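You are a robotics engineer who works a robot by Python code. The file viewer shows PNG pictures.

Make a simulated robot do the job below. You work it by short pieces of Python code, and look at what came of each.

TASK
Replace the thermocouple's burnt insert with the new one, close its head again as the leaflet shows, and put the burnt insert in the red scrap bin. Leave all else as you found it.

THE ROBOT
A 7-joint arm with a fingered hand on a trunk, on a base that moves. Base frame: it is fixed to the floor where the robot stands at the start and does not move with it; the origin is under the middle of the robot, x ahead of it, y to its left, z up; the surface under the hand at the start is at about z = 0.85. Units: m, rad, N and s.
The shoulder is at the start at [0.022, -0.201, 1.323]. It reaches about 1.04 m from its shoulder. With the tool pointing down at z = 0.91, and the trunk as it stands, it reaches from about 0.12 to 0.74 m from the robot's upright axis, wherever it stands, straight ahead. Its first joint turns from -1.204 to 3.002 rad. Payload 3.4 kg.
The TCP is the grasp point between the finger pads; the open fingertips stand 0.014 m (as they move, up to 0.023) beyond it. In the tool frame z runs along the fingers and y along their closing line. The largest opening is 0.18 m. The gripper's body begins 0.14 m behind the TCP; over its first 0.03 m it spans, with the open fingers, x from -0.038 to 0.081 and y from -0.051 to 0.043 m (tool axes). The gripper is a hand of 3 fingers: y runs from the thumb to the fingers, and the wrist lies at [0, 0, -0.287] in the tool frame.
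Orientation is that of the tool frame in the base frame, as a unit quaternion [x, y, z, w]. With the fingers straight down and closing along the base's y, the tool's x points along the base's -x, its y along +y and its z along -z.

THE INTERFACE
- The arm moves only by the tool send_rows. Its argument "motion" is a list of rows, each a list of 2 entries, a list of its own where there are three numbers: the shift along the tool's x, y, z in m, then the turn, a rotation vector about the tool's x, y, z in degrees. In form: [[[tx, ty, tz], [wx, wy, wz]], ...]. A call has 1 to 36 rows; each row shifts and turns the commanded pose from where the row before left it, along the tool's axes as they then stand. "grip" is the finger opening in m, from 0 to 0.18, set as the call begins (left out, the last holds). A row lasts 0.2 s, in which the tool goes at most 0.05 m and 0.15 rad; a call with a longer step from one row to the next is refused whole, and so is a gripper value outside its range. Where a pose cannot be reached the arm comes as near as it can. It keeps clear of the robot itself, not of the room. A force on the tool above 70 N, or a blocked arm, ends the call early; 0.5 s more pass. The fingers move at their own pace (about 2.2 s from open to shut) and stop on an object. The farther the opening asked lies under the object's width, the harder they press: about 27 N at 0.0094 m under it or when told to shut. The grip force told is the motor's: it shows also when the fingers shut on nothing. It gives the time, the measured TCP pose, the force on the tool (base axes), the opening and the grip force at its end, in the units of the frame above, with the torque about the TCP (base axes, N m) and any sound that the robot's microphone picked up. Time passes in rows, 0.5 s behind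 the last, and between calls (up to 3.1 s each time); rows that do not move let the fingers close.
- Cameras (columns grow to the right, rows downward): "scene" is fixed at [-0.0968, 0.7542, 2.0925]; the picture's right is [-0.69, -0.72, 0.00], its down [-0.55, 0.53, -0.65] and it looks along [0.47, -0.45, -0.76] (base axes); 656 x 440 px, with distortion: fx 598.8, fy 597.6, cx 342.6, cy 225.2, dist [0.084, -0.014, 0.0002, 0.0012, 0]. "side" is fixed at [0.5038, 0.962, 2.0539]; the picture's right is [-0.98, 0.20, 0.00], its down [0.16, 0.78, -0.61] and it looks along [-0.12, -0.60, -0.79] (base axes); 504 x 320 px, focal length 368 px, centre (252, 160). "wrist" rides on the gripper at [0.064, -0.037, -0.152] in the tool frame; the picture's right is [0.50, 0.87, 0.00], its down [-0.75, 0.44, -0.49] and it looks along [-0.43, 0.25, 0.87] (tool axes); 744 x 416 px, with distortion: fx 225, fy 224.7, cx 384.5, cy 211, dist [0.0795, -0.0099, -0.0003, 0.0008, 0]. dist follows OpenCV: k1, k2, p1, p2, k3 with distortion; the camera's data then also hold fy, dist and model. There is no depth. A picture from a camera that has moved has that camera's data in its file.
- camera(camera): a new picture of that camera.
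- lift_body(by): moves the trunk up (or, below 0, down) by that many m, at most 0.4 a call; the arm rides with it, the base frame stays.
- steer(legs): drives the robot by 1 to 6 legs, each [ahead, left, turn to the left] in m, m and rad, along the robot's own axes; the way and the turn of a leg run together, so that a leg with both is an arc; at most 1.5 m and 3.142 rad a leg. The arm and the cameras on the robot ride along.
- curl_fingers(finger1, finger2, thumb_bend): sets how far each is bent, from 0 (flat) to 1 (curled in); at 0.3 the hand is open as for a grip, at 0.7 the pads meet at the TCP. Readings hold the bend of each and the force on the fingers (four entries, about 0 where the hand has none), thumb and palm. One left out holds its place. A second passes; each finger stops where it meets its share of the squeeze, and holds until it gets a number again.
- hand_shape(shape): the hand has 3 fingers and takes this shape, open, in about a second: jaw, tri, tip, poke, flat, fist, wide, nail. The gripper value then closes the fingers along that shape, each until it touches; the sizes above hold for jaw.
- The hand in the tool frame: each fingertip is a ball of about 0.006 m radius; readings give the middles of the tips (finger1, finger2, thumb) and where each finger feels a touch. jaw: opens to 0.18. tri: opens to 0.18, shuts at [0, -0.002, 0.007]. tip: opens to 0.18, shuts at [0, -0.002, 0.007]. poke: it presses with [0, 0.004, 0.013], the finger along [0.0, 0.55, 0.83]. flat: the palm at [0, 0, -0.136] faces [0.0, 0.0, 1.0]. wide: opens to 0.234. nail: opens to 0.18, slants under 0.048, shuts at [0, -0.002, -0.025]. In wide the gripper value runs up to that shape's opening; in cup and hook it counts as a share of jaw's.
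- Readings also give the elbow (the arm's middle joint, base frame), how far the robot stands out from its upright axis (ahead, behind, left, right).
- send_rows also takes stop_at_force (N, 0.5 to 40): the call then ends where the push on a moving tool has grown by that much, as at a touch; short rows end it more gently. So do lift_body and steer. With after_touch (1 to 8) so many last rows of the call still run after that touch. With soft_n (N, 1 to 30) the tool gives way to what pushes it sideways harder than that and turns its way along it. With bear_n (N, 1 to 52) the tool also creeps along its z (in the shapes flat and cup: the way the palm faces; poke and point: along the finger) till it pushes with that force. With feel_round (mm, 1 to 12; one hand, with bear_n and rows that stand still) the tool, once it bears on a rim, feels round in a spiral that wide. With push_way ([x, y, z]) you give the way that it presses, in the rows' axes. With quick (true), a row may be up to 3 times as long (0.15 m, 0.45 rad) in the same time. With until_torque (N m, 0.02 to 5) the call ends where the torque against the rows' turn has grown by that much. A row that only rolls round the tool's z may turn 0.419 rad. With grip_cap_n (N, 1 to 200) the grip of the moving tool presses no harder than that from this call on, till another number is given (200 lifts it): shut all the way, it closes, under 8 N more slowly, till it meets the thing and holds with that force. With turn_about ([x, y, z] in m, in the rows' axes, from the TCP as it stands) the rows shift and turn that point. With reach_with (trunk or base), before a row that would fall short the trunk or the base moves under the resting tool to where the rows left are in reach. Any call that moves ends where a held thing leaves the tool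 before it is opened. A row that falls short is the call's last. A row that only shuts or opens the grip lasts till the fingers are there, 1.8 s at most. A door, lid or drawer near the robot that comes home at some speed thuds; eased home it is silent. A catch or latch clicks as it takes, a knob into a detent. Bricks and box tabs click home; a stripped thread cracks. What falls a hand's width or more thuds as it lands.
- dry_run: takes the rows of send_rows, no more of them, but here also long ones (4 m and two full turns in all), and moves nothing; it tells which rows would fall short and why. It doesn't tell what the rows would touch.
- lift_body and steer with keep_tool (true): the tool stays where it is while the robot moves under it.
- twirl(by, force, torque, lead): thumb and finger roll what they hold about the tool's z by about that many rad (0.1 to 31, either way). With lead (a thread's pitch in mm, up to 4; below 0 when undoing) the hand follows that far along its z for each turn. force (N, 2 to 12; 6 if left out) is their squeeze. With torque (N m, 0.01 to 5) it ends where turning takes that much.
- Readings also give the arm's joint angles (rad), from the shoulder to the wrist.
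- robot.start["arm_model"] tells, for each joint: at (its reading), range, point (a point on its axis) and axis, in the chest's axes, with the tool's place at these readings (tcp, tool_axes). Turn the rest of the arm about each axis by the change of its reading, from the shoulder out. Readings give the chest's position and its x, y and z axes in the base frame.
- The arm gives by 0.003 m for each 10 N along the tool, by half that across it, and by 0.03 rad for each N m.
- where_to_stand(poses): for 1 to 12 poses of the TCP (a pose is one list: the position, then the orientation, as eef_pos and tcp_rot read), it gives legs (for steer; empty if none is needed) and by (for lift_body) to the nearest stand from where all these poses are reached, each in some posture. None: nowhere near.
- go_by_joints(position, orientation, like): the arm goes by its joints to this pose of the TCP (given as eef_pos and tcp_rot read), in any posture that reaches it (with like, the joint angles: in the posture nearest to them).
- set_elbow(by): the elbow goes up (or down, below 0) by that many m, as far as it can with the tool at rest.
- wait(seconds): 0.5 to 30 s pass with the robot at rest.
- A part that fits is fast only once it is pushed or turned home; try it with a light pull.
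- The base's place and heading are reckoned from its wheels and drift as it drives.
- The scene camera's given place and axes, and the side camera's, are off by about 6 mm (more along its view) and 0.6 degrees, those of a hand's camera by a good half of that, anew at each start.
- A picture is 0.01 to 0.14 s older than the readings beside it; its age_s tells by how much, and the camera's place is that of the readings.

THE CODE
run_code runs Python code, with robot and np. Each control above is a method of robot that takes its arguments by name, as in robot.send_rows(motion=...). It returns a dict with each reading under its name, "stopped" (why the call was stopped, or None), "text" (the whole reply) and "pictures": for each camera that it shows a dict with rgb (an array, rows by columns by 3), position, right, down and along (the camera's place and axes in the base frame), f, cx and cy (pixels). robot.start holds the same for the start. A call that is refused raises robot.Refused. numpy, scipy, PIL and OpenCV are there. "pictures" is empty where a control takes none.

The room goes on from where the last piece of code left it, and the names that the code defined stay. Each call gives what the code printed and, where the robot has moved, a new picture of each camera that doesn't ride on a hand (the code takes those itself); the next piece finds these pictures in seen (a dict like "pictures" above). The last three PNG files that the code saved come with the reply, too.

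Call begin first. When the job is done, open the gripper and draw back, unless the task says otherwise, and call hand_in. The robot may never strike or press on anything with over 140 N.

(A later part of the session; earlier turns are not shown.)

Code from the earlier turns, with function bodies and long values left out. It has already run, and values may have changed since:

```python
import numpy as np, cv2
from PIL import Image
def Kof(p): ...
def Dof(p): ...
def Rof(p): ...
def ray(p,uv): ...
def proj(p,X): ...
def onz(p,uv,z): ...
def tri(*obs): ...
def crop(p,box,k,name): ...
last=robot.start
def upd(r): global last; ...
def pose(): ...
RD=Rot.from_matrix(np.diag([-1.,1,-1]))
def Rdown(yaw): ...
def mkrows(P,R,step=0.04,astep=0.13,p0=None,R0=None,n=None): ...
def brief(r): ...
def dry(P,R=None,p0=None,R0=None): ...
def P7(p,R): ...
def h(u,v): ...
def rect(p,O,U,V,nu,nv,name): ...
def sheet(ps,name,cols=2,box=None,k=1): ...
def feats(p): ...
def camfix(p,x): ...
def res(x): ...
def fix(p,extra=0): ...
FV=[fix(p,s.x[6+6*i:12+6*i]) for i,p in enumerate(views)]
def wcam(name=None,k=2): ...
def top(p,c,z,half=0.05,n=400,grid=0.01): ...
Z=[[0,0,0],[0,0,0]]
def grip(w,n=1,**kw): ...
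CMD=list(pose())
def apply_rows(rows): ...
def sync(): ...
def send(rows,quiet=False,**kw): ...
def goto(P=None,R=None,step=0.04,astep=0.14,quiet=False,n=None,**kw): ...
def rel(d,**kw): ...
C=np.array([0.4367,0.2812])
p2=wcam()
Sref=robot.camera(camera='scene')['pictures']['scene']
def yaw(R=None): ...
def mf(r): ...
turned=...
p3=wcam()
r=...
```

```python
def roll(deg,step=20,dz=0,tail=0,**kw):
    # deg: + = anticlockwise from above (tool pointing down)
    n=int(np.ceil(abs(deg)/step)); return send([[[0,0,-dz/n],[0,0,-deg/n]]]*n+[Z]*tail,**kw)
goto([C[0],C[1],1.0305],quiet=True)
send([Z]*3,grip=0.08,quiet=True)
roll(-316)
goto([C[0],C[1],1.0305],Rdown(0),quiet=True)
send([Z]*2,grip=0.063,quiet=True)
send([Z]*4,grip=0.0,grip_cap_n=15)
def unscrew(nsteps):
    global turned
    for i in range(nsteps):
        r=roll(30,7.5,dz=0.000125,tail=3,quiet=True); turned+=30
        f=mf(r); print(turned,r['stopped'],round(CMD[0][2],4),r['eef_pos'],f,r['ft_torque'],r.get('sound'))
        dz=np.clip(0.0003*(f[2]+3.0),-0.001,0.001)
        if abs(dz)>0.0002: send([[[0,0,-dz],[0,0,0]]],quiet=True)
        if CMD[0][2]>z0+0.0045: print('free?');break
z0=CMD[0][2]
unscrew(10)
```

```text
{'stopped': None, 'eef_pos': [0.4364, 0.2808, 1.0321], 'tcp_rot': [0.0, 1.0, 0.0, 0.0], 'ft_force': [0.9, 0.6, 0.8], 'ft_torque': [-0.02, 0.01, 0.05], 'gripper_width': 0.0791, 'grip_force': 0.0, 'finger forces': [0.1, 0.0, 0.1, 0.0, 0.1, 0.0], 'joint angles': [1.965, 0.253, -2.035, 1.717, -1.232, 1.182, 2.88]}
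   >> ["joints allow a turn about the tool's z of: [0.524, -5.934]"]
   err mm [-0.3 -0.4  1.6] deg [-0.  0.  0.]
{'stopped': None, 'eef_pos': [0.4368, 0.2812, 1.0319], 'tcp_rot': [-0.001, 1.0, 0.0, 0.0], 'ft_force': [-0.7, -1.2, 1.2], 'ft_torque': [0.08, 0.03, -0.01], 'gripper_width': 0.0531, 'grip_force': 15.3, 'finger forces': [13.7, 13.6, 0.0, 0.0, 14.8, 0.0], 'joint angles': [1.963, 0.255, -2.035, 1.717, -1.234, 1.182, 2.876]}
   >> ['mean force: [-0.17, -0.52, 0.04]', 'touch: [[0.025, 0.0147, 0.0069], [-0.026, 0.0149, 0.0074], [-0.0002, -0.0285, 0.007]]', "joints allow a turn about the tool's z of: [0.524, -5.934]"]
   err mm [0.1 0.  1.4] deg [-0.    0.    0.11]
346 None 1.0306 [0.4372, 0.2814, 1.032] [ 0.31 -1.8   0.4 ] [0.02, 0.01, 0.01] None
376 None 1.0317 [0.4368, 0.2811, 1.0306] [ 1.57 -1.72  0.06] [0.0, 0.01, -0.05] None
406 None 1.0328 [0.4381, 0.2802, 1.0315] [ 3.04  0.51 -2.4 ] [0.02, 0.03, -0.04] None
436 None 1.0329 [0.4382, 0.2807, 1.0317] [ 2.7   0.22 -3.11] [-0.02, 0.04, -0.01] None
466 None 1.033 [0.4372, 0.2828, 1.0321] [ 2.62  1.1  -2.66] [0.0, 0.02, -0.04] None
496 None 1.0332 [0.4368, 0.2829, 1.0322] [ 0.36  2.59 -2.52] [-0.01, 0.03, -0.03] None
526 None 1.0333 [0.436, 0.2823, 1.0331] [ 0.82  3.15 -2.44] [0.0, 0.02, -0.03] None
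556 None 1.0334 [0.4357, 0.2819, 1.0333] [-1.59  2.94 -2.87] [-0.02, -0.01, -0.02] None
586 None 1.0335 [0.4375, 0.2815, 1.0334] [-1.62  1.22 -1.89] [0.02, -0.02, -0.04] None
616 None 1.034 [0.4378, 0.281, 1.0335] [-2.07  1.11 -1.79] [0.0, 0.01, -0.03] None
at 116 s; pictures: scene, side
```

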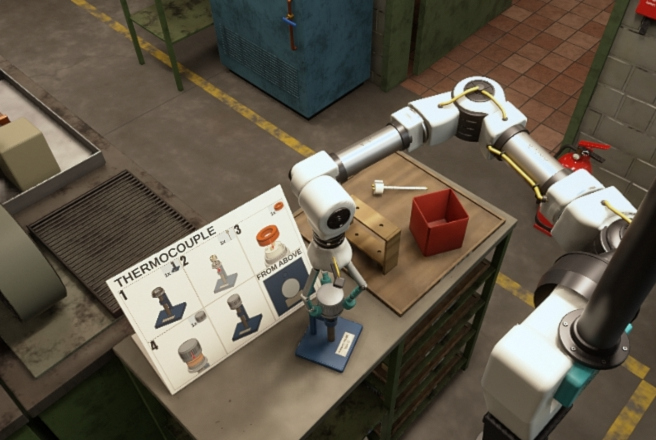

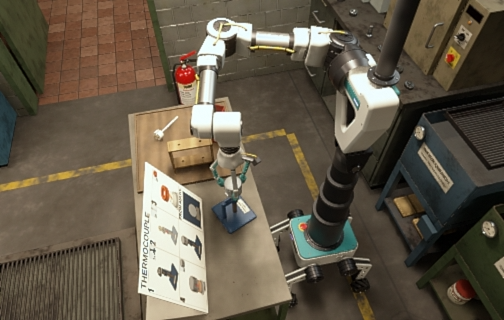

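```python
def pulltest(lim=-5.5,n=6):
    for i in range(n):
        r=send([[[0,0,-0.0006],[0,0,0]]]+[Z]*3,quiet=True)
        print('pull',CMD[0],r['eef_pos'],mf(r),r['ft_torque'])
        if mf(r)[2]<lim: return True
    return False
held=pulltest()
if held:
    zc=1.033
    goto([C[0],C[1],zc],quiet=True)
    send([Z]*3,grip=0.08,quiet=True)
    roll(-300,quiet=True)
    goto([C[0],C[1],zc],Rdown(0),quiet=True)
    send([Z]*2,grip=0.063,quiet=True)
    send([Z]*4,grip=0.0,grip_cap_n=15)
    z0=CMD[0][2]
    unscrew(10)
```

```text
pull [0.4367 0.2812 1.035 ] [0.4377, 0.281, 1.0336] [-1.61  0.27 -2.69] [-0.07, 0.0, -0.01]
pull [0.4367 0.2812 1.0356] [0.4378, 0.281, 1.0338] [-1.86  0.96 -4.65] [0.0, -0.03, -0.01]
pull [0.4367 0.2812 1.0362] [0.438, 0.2811, 1.0339] [-3.22  0.51 -5.07] [0.03, 0.0, -0.02]
pull [0.4367 0.2812 1.0368] [0.4353, 0.2811, 1.0339] [-1.63  0.19 -7.55] [0.02, -0.01, 0.0]
{'stopped': None, 'eef_pos': [0.4355, 0.2814, 1.0334], 'tcp_rot': [-0.002, 1.0, 0.001, 0.001], 'ft_force': [2.0, -1.8, -0.1], 'ft_torque': [0.03, 0.03, 0.02], 'gripper_width': 0.053, 'grip_force': 15.4, 'finger forces': [13.6, 13.8, 0.1, 0.1, 15.4, 0.1], 'joint angles': [1.948, 0.26, -2.018, 1.719, -1.251, 1.194, 2.885]}
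   >> ['mean force: [0.04, -0.95, 0.2]', 'touch: [[0.0256, 0.0155, 0.0071], [-0.0252, 0.0148, 0.0069], [-0.0001, -0.0273, 0.0071]]', "joints allow a turn about the tool's z of: [0.524, -5.934]"]
   err mm [-1.2  0.2  0.4] deg [ 0.11 -0.11  0.23]
646 None 1.0331 [0.4362, 0.2815, 1.0336] [ 1.5  -1.78  0.16] [0.0, 0.02, -0.05] None
676 None 1.0342 [0.4376, 0.2823, 1.0328] [ 2.1  -2.61 -3.06] [-0.01, 0.04, -0.04] None
706 None 1.0343 [0.4375, 0.2828, 1.0328] [ 3.1  -1.72 -1.53] [-0.03, 0.01, -0.04] None
736 None 1.0349 [0.4372, 0.2825, 1.0331] [ 1.79 -0.59 -0.1 ] [-0.03, 0.02, -0.02] None
766 None 1.0359 [0.4371, 0.2827, 1.0335] [ 2.91  1.68 -2.88] [0.02, 0.02, -0.02] None
796 None 1.036 [0.4367, 0.2827, 1.0337] [ 1.45  2.61 -2.82] [0.01, -0.06, -0.03] None
826 None 1.0361 [0.4376, 0.2826, 1.0331] [-1.14  1.89 -2.96] [-0.04, -0.01, -0.02] None
856 None 1.0363 [0.4362, 0.2816, 1.0337] [-3.18  1.81 -1.8 ] [-0.03, -0.01, -0.03] None
886 None 1.0367 [0.4358, 0.2817, 1.0337] [-1.39 -1.16 -1.35] [-0.06, -0.05, -0.03] None
916 None 1.0374 [0.4361, 0.2812, 1.0342] [-0.78 -1.37 -3.59] [-0.04, -0.05, -0.07] None
at 146 s; pictures: scene, side
```

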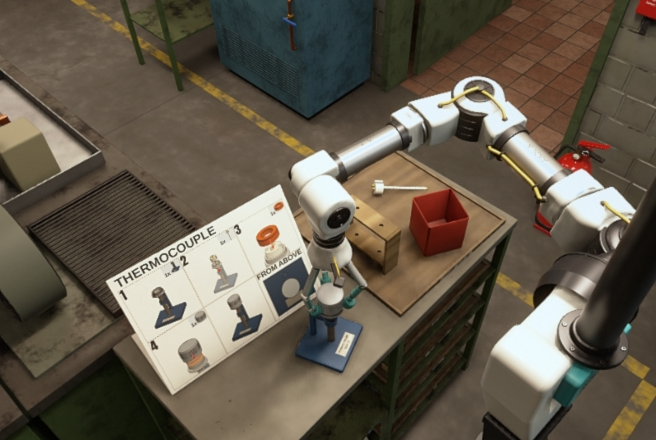

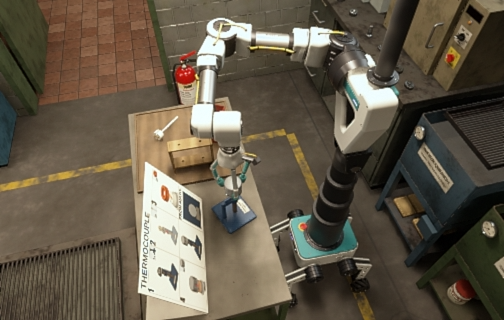

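```python
held=pulltest()
p3=wcam();sheet([p2,p3],'v.png',box=(260,90,510,290),k=3)
if held:
    zc=1.0345
    goto([C[0],C[1],zc],quiet=True)
    send([Z]*3,grip=0.08,quiet=True)
    roll(-300,quiet=True)
    goto([C[0],C[1],zc],Rdown(0),quiet=True)
    send([Z]*2,grip=0.063,quiet=True)
    send([Z]*4,grip=0.0,grip_cap_n=15)
    z0=CMD[0][2]+0.002
    unscrew(10)
```

```text
pull [0.4367 0.2812 1.038 ] [0.4361, 0.2812, 1.0342] [ 0.05 -1.   -4.05] [-0.01, -0.07, -0.03]
pull [0.4367 0.2812 1.0386] [0.4369, 0.2824, 1.0354] [-1.55 -2.24 -5.9 ] [-0.02, -0.02, -0.05]
{'stopped': None, 'eef_pos': [0.4363, 0.2821, 1.032], 'tcp_rot': [0.0, 1.0, 0.0, 0.0], 'ft_force': [0.3, -0.3, -0.5], 'ft_torque': [0.0, 0.0, -0.01], 'gripper_width': 0.0541, 'grip_force': 15.1, 'finger forces': [13.2, 13.5, 0.0, 0.0, 14.7, 0.1], 'joint angles': [1.937, 0.264, -2.004, 1.716, -1.26, 1.208, 2.89]}
   >> ['mean force: [-0.04, -0.65, 0.08]', 'touch: [[0.0248, 0.0147, 0.0075], [-0.0248, 0.0151, 0.0063], [0.0001, -0.0282, 0.0072]]', "joints allow a turn about the tool's z of: [0.524, -5.934]"]
   err mm [-0.4  0.9 -2.5] deg [ 0. -0.  0.]
946 None 1.0346 [0.4376, 0.2822, 1.033] [-0.34 -3.19 -0.03] [-0.04, 0.0, -0.04] None
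976 None 1.0356 [0.4375, 0.2817, 1.0331] [-0.24 -0.31  0.16] [0.0, 0.02, -0.05] None
1006 None 1.0367 [0.438, 0.2822, 1.0338] [-0.78 -0.1  -2.91] [0.02, 0.06, -0.01] None
1036 None 1.0368 [0.4377, 0.2823, 1.034] [ 0.34 -0.68 -2.67] [-0.03, 0.04, -0.06] None
1066 None 1.037 [0.4376, 0.2823, 1.0341] [ 1.17 -1.51 -2.14] [-0.05, -0.03, -0.04] None
1096 None 1.0373 [0.4368, 0.2819, 1.0341] [ 1.05 -1.02 -0.67] [0.0, 0.01, -0.03] None
1126 None 1.0382 [0.4379, 0.2811, 1.0357] [ 0.08  0.02 -1.09] [0.01, -0.01, -0.02] None
1156 None 1.0389 [0.4366, 0.283, 1.0357] [ 0.45 -0.63 -0.64] [-0.02, -0.01, -0.02] None
1186 None 1.0397 [0.4366, 0.2823, 1.0353] [-0.21 -0.2  -0.83] [0.0, 0.0, 0.02] None
1216 None 1.0405 [0.4367, 0.2811, 1.0354] [ 0.38  0.34 -0.79] [0.04, 0.0, 0.0] None
free?
at 175 s; pictures: scene, side, v.png
```

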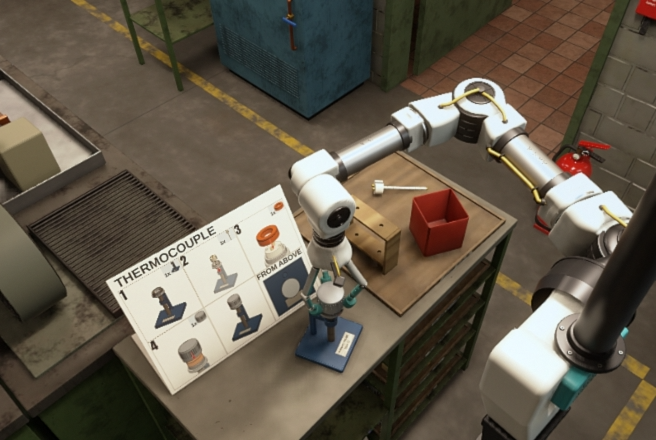

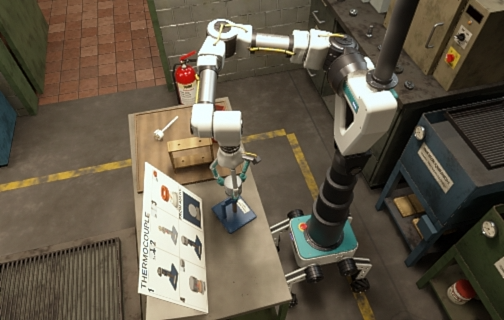

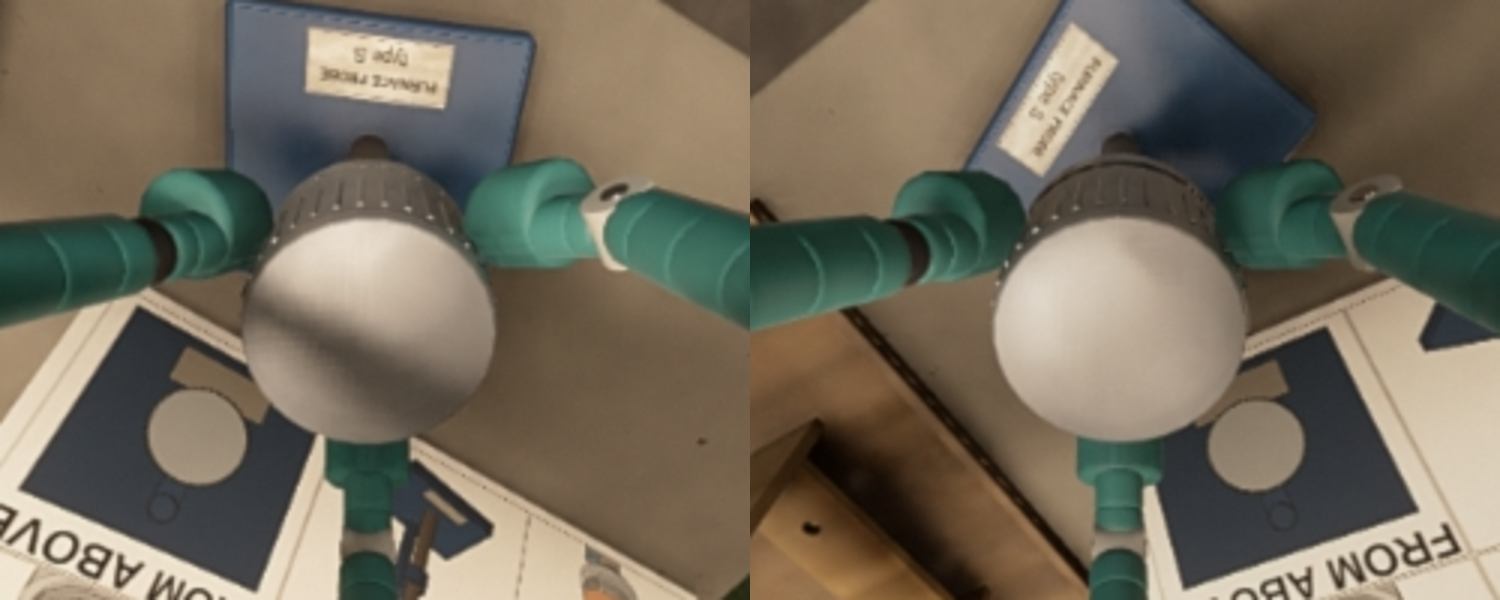

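```python
sync()
r=rel([0,0,0.012],step=0.002,stop_at_force=4)
if not r['stopped']: r=rel([0,0,0.05],step=0.005,stop_at_force=4)
r=send([Z]*4)
p3=wcam();sheet([p3],'v.png',cols=1,box=(260,60,510,290),k=4)
S1=robot.camera(camera='scene')['pictures']['scene'];sheet([Sref,S1],'s.png',box=(280,250,380,380),k=6)
```

```text
{'stopped': None, 'eef_pos': [0.4366, 0.2812, 1.0494], 'tcp_rot': [0.5, 0.866, 0.0, 0.002], 'ft_force': [-0.3, -0.1, -0.5], 'ft_torque': [-0.01, 0.01, -0.02], 'gripper_width': 0.0545, 'grip_force': 15.3, 'finger forces': [14.5, 13.7, 0.0, 0.1, 15.7, 0.0], 'joint angles': [1.733, 0.325, -1.677, 1.705, -1.443, 1.497, -2.295]}
   >> ['touch: [[0.0253, 0.0134, 0.0064], [-0.025, 0.0134, 0.007], [0.0, -0.0289, 0.0065]]', "joints allow a turn about the tool's z of: [5.76, -0.698]"]
   err mm [-0.3  0.1  1.9] deg [0. 0. 0.]
{'stopped': None, 'eef_pos': [0.4361, 0.2828, 1.0997], 'tcp_rot': [0.5, 0.866, 0.0, 0.002], 'ft_force': [0.3, 0.6, -2.3], 'ft_torque': [0.03, 0.0, -0.03], 'gripper_width': 0.0545, 'grip_force': 14.6, 'finger forces': [14.4, 13.6, 0.1, 0.0, 15.7, 0.0], 'joint angles': [1.789, 0.323, -1.632, 1.691, -1.381, 1.555, -2.306]}
   >> ['touch: [[0.0246, 0.0137, 0.0066], [-0.0248, 0.014, 0.0073], [0.0001, -0.0296, 0.0062]]', "joints allow a turn about the tool's z of: [5.76, -0.698]"]
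   err mm [-0.8  1.7  2.2] deg [0. 0. 0.]
{'stopped': None, 'eef_pos': [0.436, 0.283, 1.0997], 'tcp_rot': [0.5, 0.866, 0.0, 0.002], 'ft_force': [-0.1, 0.2, -1.6], 'ft_torque': [0.03, 0.0, -0.02], 'gripper_width': 0.0545, 'grip_force': 14.9, 'finger forces': [14.4, 13.7, 0.1, 0.1, 15.7, 0.1], 'joint angles': [1.789, 0.323, -1.632, 1.689, -1.381, 1.555, -2.306]}
   >> ['mean force: [-0.18, 0.27, -0.58]', 'touch: [[0.0249, 0.0136, 0.007], [-0.0246, 0.0141, 0.0074], [0.0, -0.0294, 0.0062]]', "joints allow a turn about the tool's z of: [5.76, -0.698]"]
   err mm [-0.9  1.9  2.2] deg [0. 0. 0.]
at 181 s; pictures: scene, side, v.png, s.png
```

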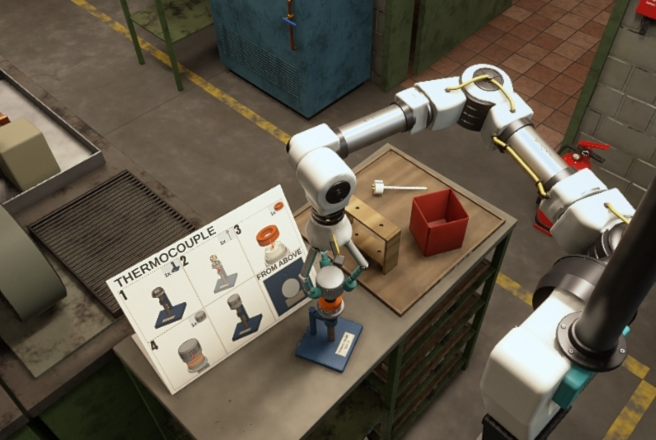

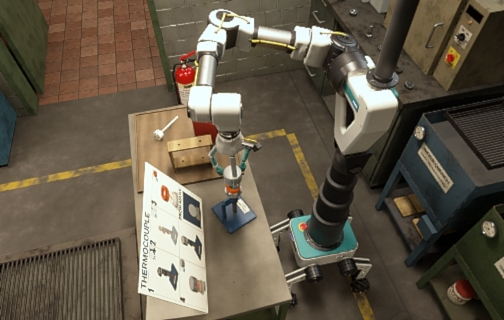

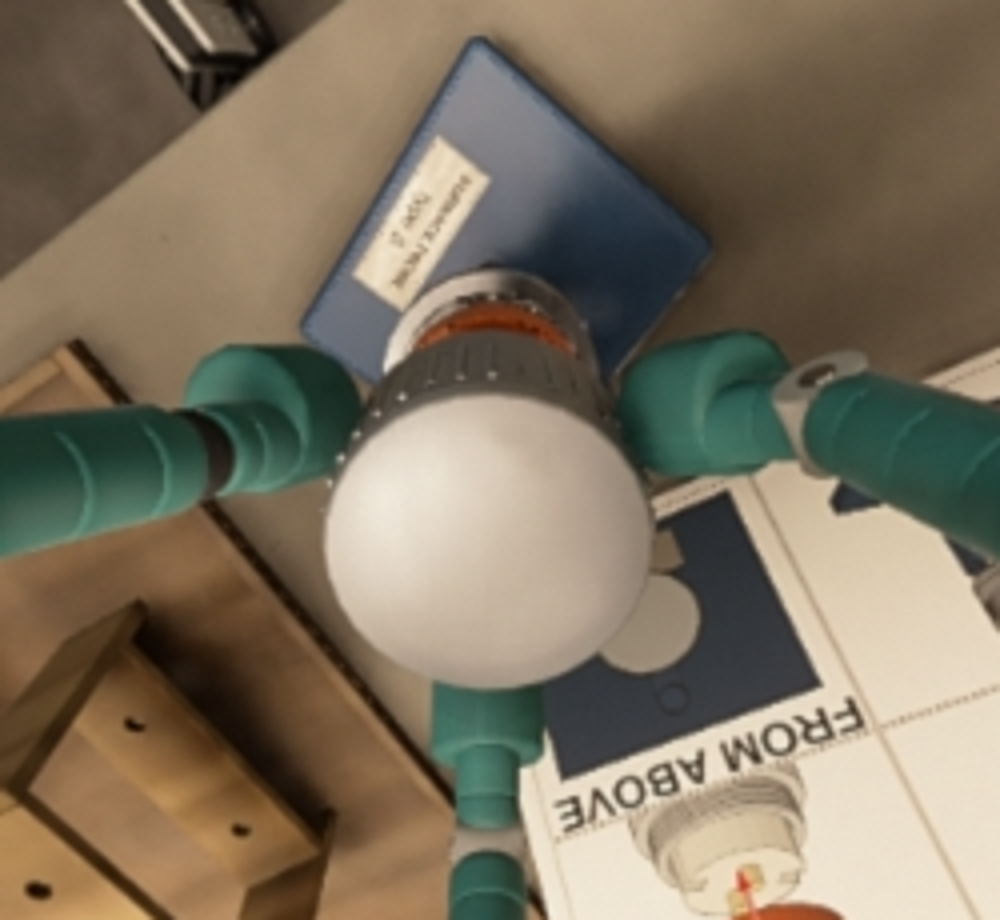

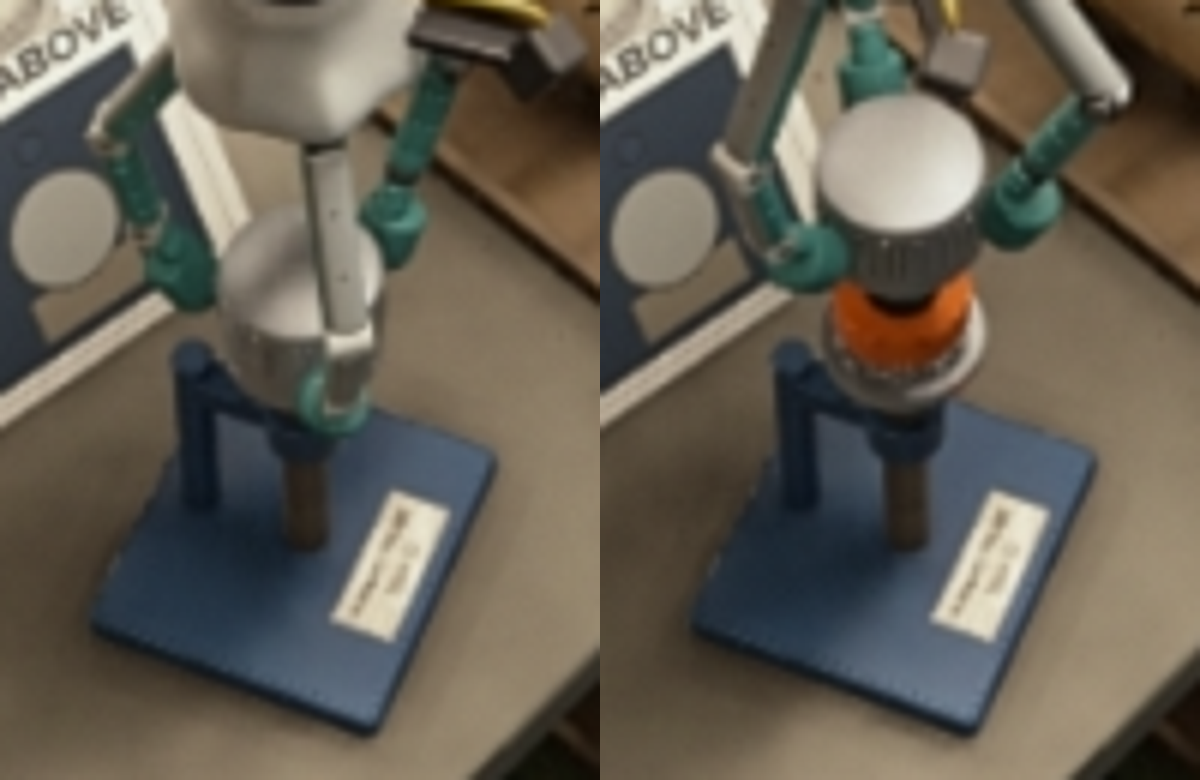

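```python
def dryp(pts):
    rows=[];p0,R0=CMD
    for P,R in pts:
        rows+=mkrows(P,R,0.1,0.5,p0,R0);p0,R0=np.array(P,float),R
    print(robot.dry_run(motion=rows[:36])['text'])
dryp([([0.41,0.53,1.1],Rdown(240)),([0.41,0.53,0.88],Rdown(240))])
dryp([([0.46,0.44,1.1],Rdown(240)),([0.46,0.44,0.865],Rdown(240))])
for uv in [(1133,0),(985,343)]: print(onz(FV[2],h(*uv),0.853))
print(onz(FV[1],h(1239,303),0.853))
```

```text
every row is in reach
fingertips at the last pose, as now bent (base frame): [[0.437, 0.547, 0.875], [0.409, 0.498, 0.875], [0.381, 0.547, 0.875]]
every row is in reach
fingertips at the last pose, as now bent (base frame): [[0.487, 0.457, 0.86], [0.459, 0.408, 0.86], [0.431, 0.457, 0.86]]
[0.3166 0.6218 0.853 ]
[0.5851 0.6337 0.853 ]
[0.3118 0.6214 0.853 ]
at 181 s; pictures: scene, side
```

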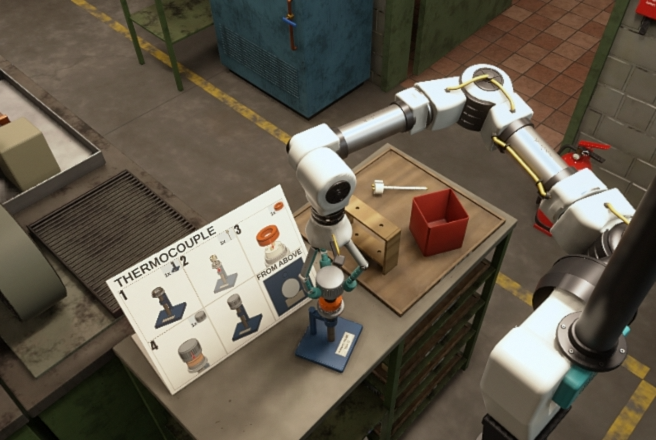

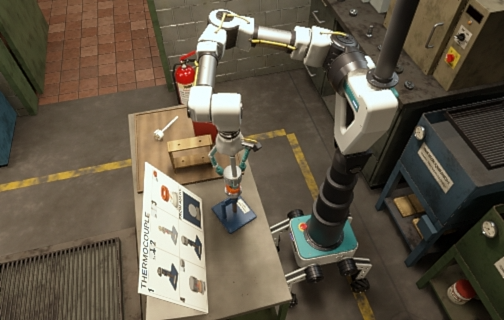

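```python
CMD[0]=CMD[0]+np.array([-0.0005,0.001,0.002])
goto([0.40,0.53,1.10],Rdown(270),step=0.03,quiet=True)
goto([0.40,0.53,0.91],step=0.03)
print(last['elbow'])
r=goto([0.40,0.53,0.868],step=0.002,stop_at_force=3)
p3=wcam('w1.png')
```

```text
{'stopped': None, 'eef_pos': [0.3978, 0.5278, 0.9098], 'tcp_rot': [0.706, 0.708, 0.0, -0.001], 'ft_force': [0.4, -0.1, -1.1], 'ft_torque': [-0.02, 0.0, 0.04], 'gripper_width': 0.0546, 'grip_force': 15.2, 'finger forces': [14.1, 13.8, 0.1, 0.0, 15.6, 0.1], 'joint angles': [1.525, -0.349, -1.866, 1.061, -1.478, 1.302, -1.738]}
   >> ['touch: [[0.0247, 0.0139, 0.0062], [-0.0243, 0.0131, 0.0066], [0.001, -0.0292, 0.0062]]', "joints allow a turn about the tool's z of: [4.712, -1.222]"]
   err mm [-2.2 -2.2 -0.2] deg [0.08 0.08 0.16]
[0.3712, 0.1828, 1.2897]
resync [-0.0005 -0.0008  0.008 ] [0.0028 0.     0.0028]
{'stopped': "stopped in row 21: the force on the tool changed by as much as was asked; the commanded pose now lies on the row's line, as far along as the tool got", 'eef_pos': [0.3995, 0.5292, 0.876], 'tcp_rot': [0.706, 0.708, 0.001, -0.001], 'ft_force': [-0.1, 0.1, 0.9], 'ft_torque': [0.0, -0.01, -0.02], 'gripper_width': 0.0543, 'grip_force': 15.0, 'finger forces': [14.2, 14.3, 0.1, 0.1, 16.2, 0.0], 'joint angles': [1.47, -0.365, -1.902, 1.018, -1.504, 1.265, -1.758]}
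   >> ['touch: [[0.025, 0.0146, 0.0084], [-0.025, 0.0129, 0.0063], [0.0, -0.0294, 0.0067]]', "joints allow a turn about the tool's z of: [4.712, -1.222]", "stopped in row 21: the force on the tool changed by as much as was asked; the commanded pose now lies on the row's line, as far along as the tool got"]
   err mm [-0.5 -0.8  8. ] deg [0.16 0.   0.16]
at 190 s; pictures: scene, side, w1.png
```

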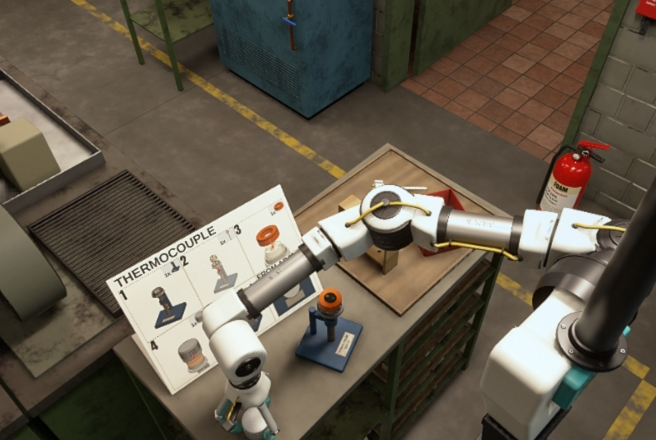

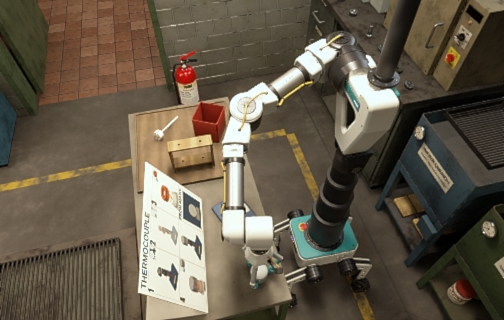

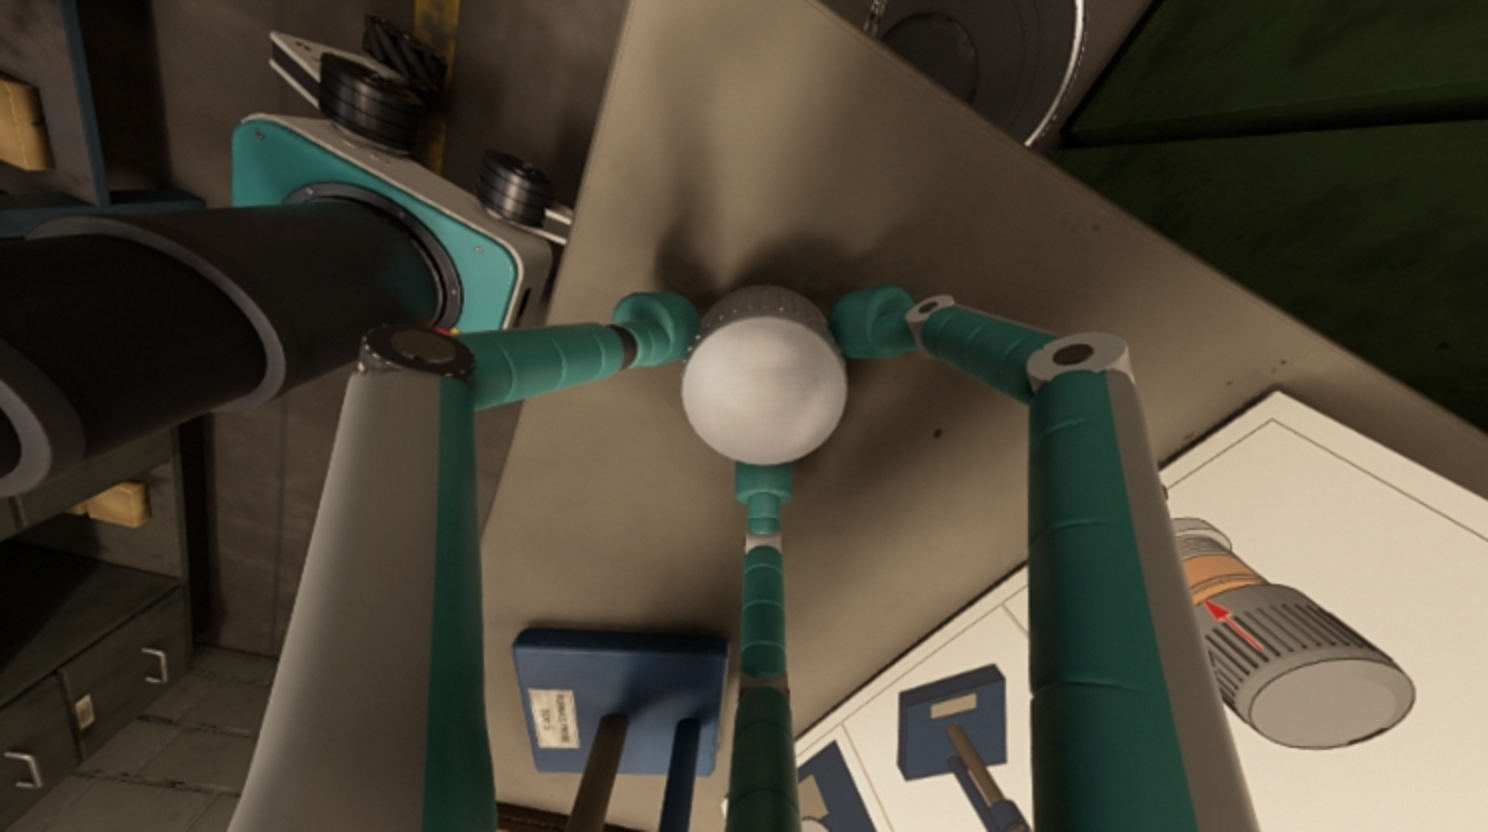

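```python
CAP_PARK=(pose()[0].copy(),270)
send([Z]*3,grip=0.085)
rel([0,0,0.06],step=0.02,quiet=True)
pc=wcam()
goto([0.40,0.53,1.1],quiet=True)
H={}
for yw in (270,180,90,0):
    goto([C[0],C[1],1.065 if yw!=270 else 1.1],Rdown(yw),quiet=True,grip=0.1)
    H[yw]=wcam()
sheet([pc]+list(H.values()),'v.png',cols=3,box=(310,110,460,260),k=4)
```

```text
{'stopped': None, 'eef_pos': [0.3996, 0.5297, 0.876], 'tcp_rot': [0.706, 0.708, 0.001, -0.001], 'ft_force': [-1.2, 0.6, -0.6], 'ft_torque': [-0.01, -0.02, 0.0], 'gripper_width': 0.0844, 'grip_force': 0.0, 'finger forces': [0.1, 0.0, 0.0, 0.0, 0.0, 0.0], 'joint angles': [1.47, -0.365, -1.902, 1.016, -1.504, 1.265, -1.758]}
   >> ['mean force: [0.15, -0.18, 0.07]', "joints allow a turn about the tool's z of: [4.712, -1.222]"]
   err mm [0.1 0.5 0. ] deg [0. 0. 0.]
at 206 s; pictures: scene, side, v.png
```

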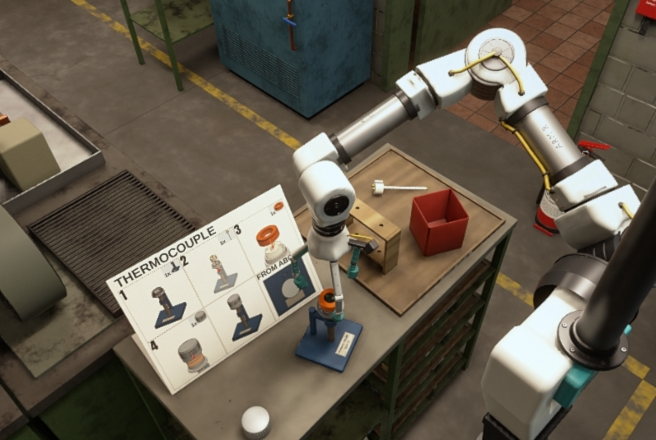

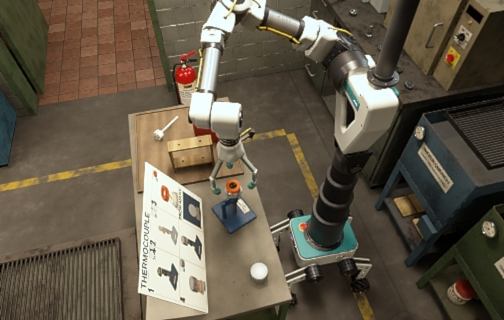

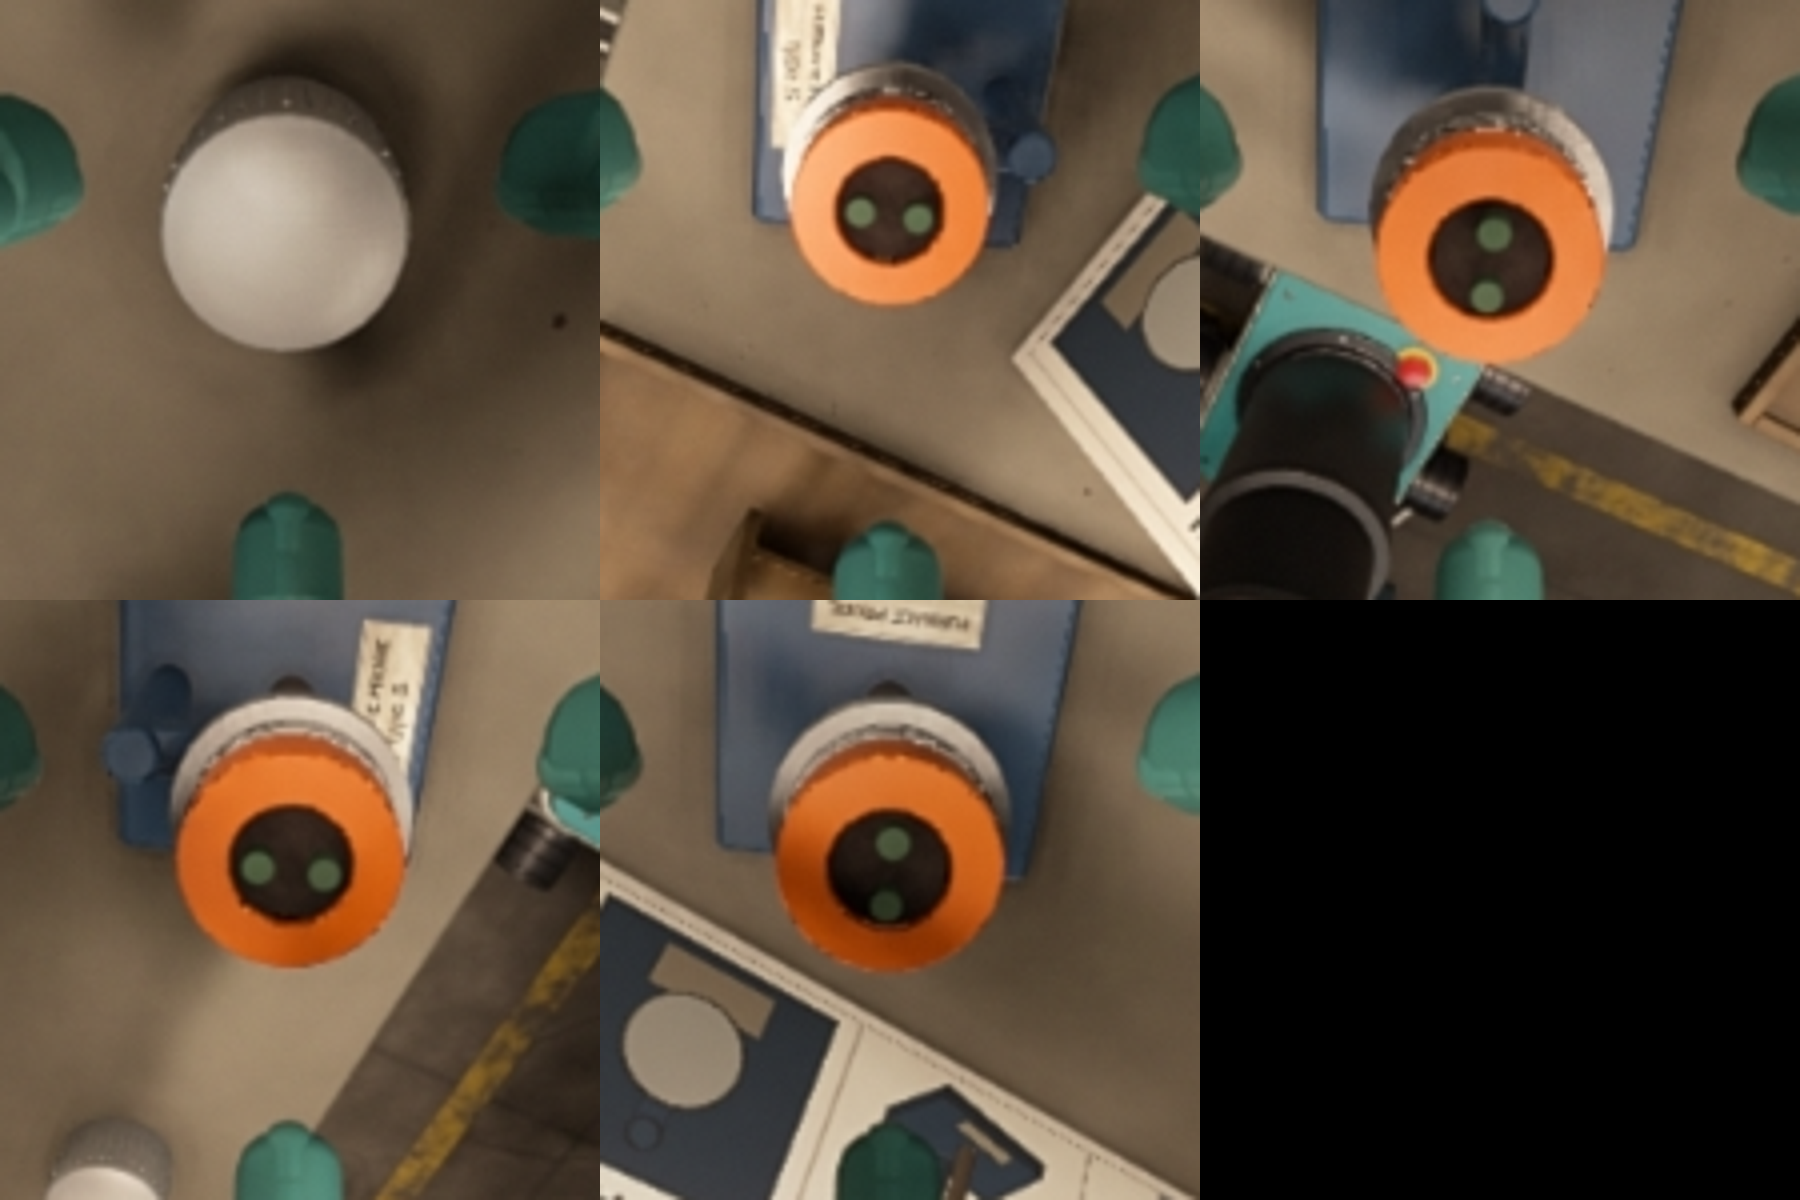

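```python
def q(u,v,col,row,x0=310,y0=110,k=4,w=600,hh=600): return ((u-col*w+0.5)/k-0.5+x0,(v-row*hh+0.5)/k-0.5+y0)
T1=tri((H[270],q(917,219,1,0)),(H[180],q(1494,234,2,0)),(H[90],q(257,868,0,1)),(H[0],q(886,906,1,1)))
T2=tri((H[270],q(860,213,1,0)),(H[180],q(1487,297,2,0)),(H[90],q(324,874,0,1)),(H[0],q(893,844,1,1)))
print(T1,T2,(T1[0]+T2[0])/2,np.degrees(np.arctan2(*(T1[0]-T2[0])[1::-1])))
print('hole',tri((H[270],q(890,210,1,0)),(H[180],q(1491,259,2,0)),(H[90],q(291,863,0,1)),(H[0],q(889,868,1,1))))
goto([0.45,0.16,1.05],Rdown(60),quiet=True); O1=wcam()
def vert(p,c,z0,z1,half=0.05,ppm=8000,name=None):
    d=np.array([c[0],c[1],0])-p['position'];d[2]=0;d/=np.linalg.norm(d);u=np.cross(d,[0,0,1])
    nu=int(2*half*ppm);nv=int((z1-z0)*ppm)
    im=rect(p,np.array([c[0],c[1],z1])-u*half,u*2*half,np.array([0,0,z0-z1]),nu,nv,None).copy()
    for z in np.arange(np.ceil(z0*100)/100,z1,0.01):
        y=int((z1-z)*ppm);cv2.line(im,(0,y),(30,y),(0,255,0),1);cv2.putText(im,'%.2f'%z,(32,y+4),0,0.45,(0,255,0),1)
        for x in np.arange(-0.03,0.031,0.01): cv2.circle(im,(int((x+half)*ppm),y),2,(0,255,0),-1)
    if name: Image.fromarray(im).save(name)
    return im
vert(O1,C,0.96,1.07,name='v.png')
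sheet([top(p,C,1.038,half=0.04,n=400) for p in H.values()],'t.png',cols=4)
```

```text
(array([0.4433, 0.2842, 1.0399]), [0.001, 0.0004, 0.001, 0.0002]) (array([0.4305, 0.2786, 1.0398]), [0.0011, 0.0004, 0.0011, 0.0002]) [0.4369 0.2814 1.0398] 24.041179356905662
hole (array([0.437 , 0.2814, 1.0354]), [0.0013, 0.0005, 0.0012, 0.0002])
at 208 s; pictures: scene, side, v.png, t.png
```

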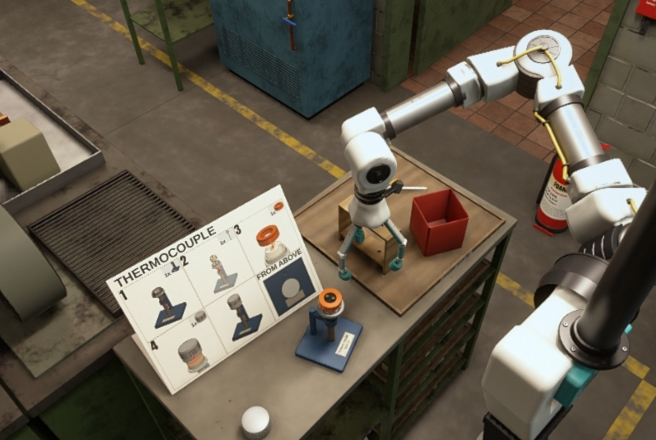

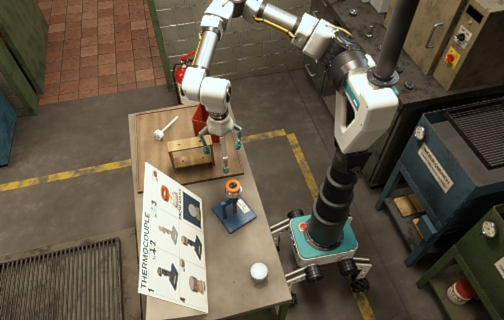

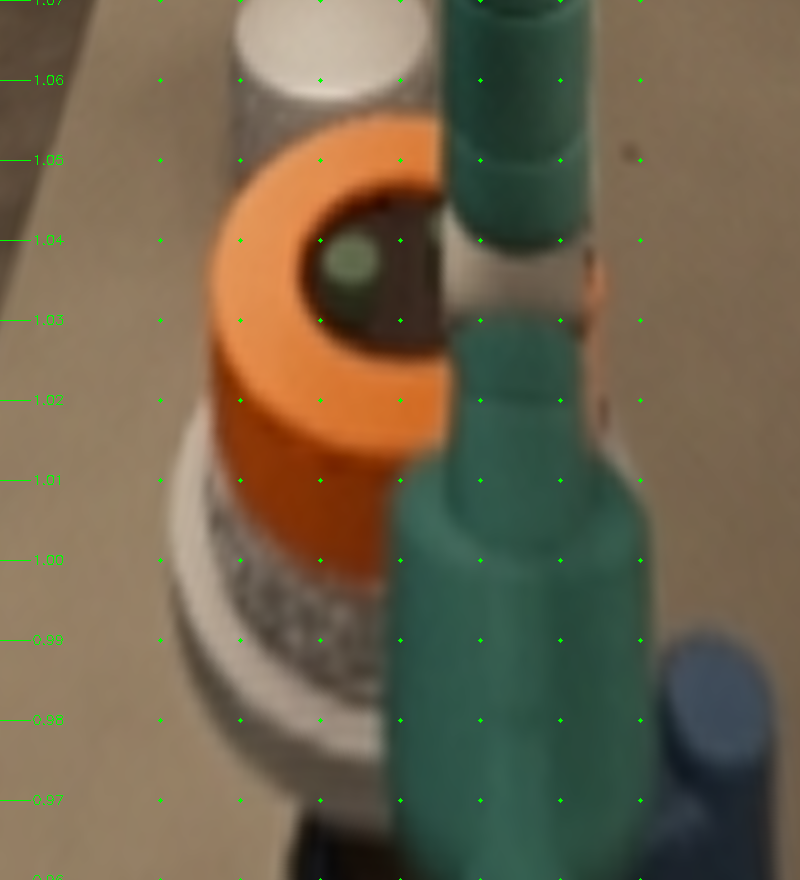

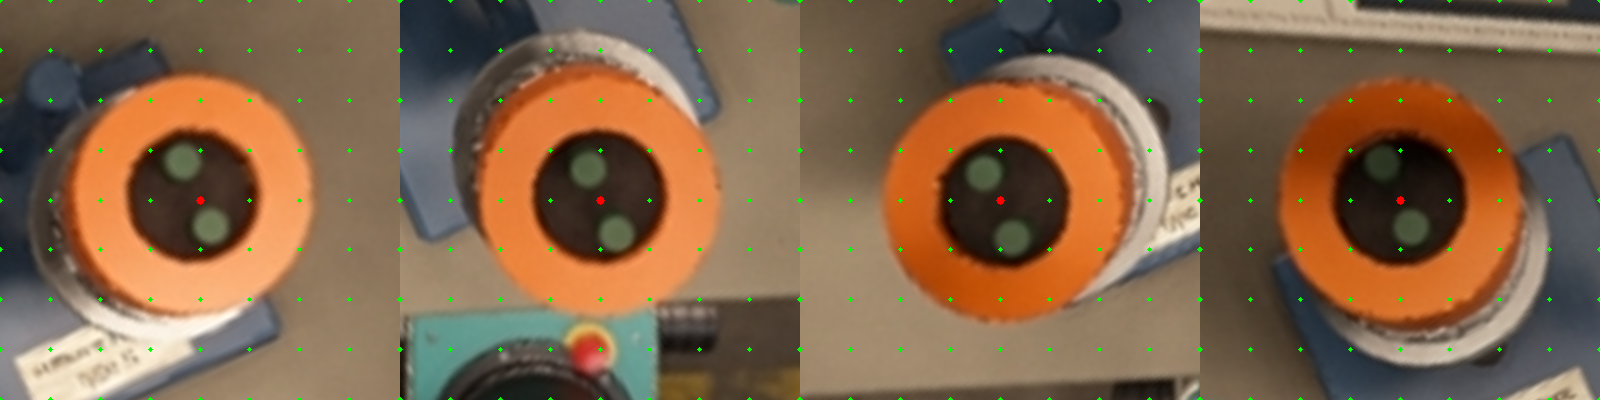

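```python
def settle(P,R=None,tol=0.0007,tries=2,quiet=False):
    # bring the measured pose to P
    for i in range(tries):
        p,Rm=pose(); e=np.array(P)-p
        if np.linalg.norm(e)<tol: break
        CMD[0]=p+ (CMD[0]-p)*0.3
        goto(P,R,quiet=True,step=0.005)
    if not quiet: print('settled',pose()[0],(pose()[0]-np.array(P))*1000)
C=np.array([0.4369,0.2814])
goto([0.45,0.2,1.08],Rdown(90),quiet=True,grip=0.07)
goto([C[0],C[1],1.075],Rdown(90),step=0.02)
goto([C[0],C[1],1.037],Rdown(90),step=0.008,stop_at_force=4)
p1=wcam()
send([Z]*2,grip=0.056,quiet=True)
r=send([Z]*5,grip=0.0,grip_cap_n=7)
p2=wcam()
sheet([p1,p2],'v.png',box=(300,110,470,270),k=4)
```

```text
{'stopped': None, 'eef_pos': [0.4382, 0.281, 1.0746], 'tcp_rot': [-0.706, 0.708, 0.002, -0.003], 'ft_force': [-0.1, -0.4, -0.7], 'ft_torque': [0.04, -0.02, -0.01], 'gripper_width': 0.0696, 'grip_force': 0.0, 'finger forces': [0.0, 0.1, 0.0, 0.1, 0.0, 0.0], 'joint angles': [1.963, 0.286, -1.93, 1.7, -1.222, 1.299, 1.302]}
   >> ["joints allow a turn about the tool's z of: [2.094, -4.363]"]
   err mm [ 1.3 -0.4 -0.4] deg [-0.08  0.41 -0.16]
{'stopped': None, 'eef_pos': [0.437, 0.283, 1.0392], 'tcp_rot': [-0.706, 0.708, 0.003, -0.003], 'ft_force': [-0.2, -0.7, 0.0], 'ft_torque': [0.02, 0.02, -0.04], 'gripper_width': 0.0696, 'grip_force': 0.0, 'finger forces': [0.0, 0.1, 0.0, 0.0, 0.1, 0.0], 'joint angles': [1.913, 0.272, -1.96, 1.702, -1.272, 1.251, 1.319]}
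   >> ["joints allow a turn about the tool's z of: [2.094, -4.363]"]
   err mm [0.1 1.6 2.2] deg [-0.    0.49 -0.16]
{'stopped': None, 'eef_pos': [0.4369, 0.2827, 1.0391], 'tcp_rot': [-0.706, 0.708, 0.002, -0.003], 'ft_force': [0.4, 0.7, 0.5], 'ft_torque': [0.02, 0.03, -0.02], 'gripper_width': 0.0447, 'grip_force': 7.4, 'finger forces': [7.0, 6.2, 0.1, 0.0, 6.1, 0.0], 'joint angles': [1.913, 0.272, -1.96, 1.702, -1.272, 1.251, 1.319]}
   >> ['mean force: [-0.08, -0.02, 0.22]', 'touch: [[0.0219, 0.013, 0.0072], [-0.02, 0.0124, 0.0074], [0.0008, -0.0238, 0.007]]', "joints allow a turn about the tool's z of: [2.094, -4.363]"]
   err mm [0.  1.3 2.1] deg [-0.08  0.41 -0.16]
at 216 s; pictures: scene, side, v.png
```

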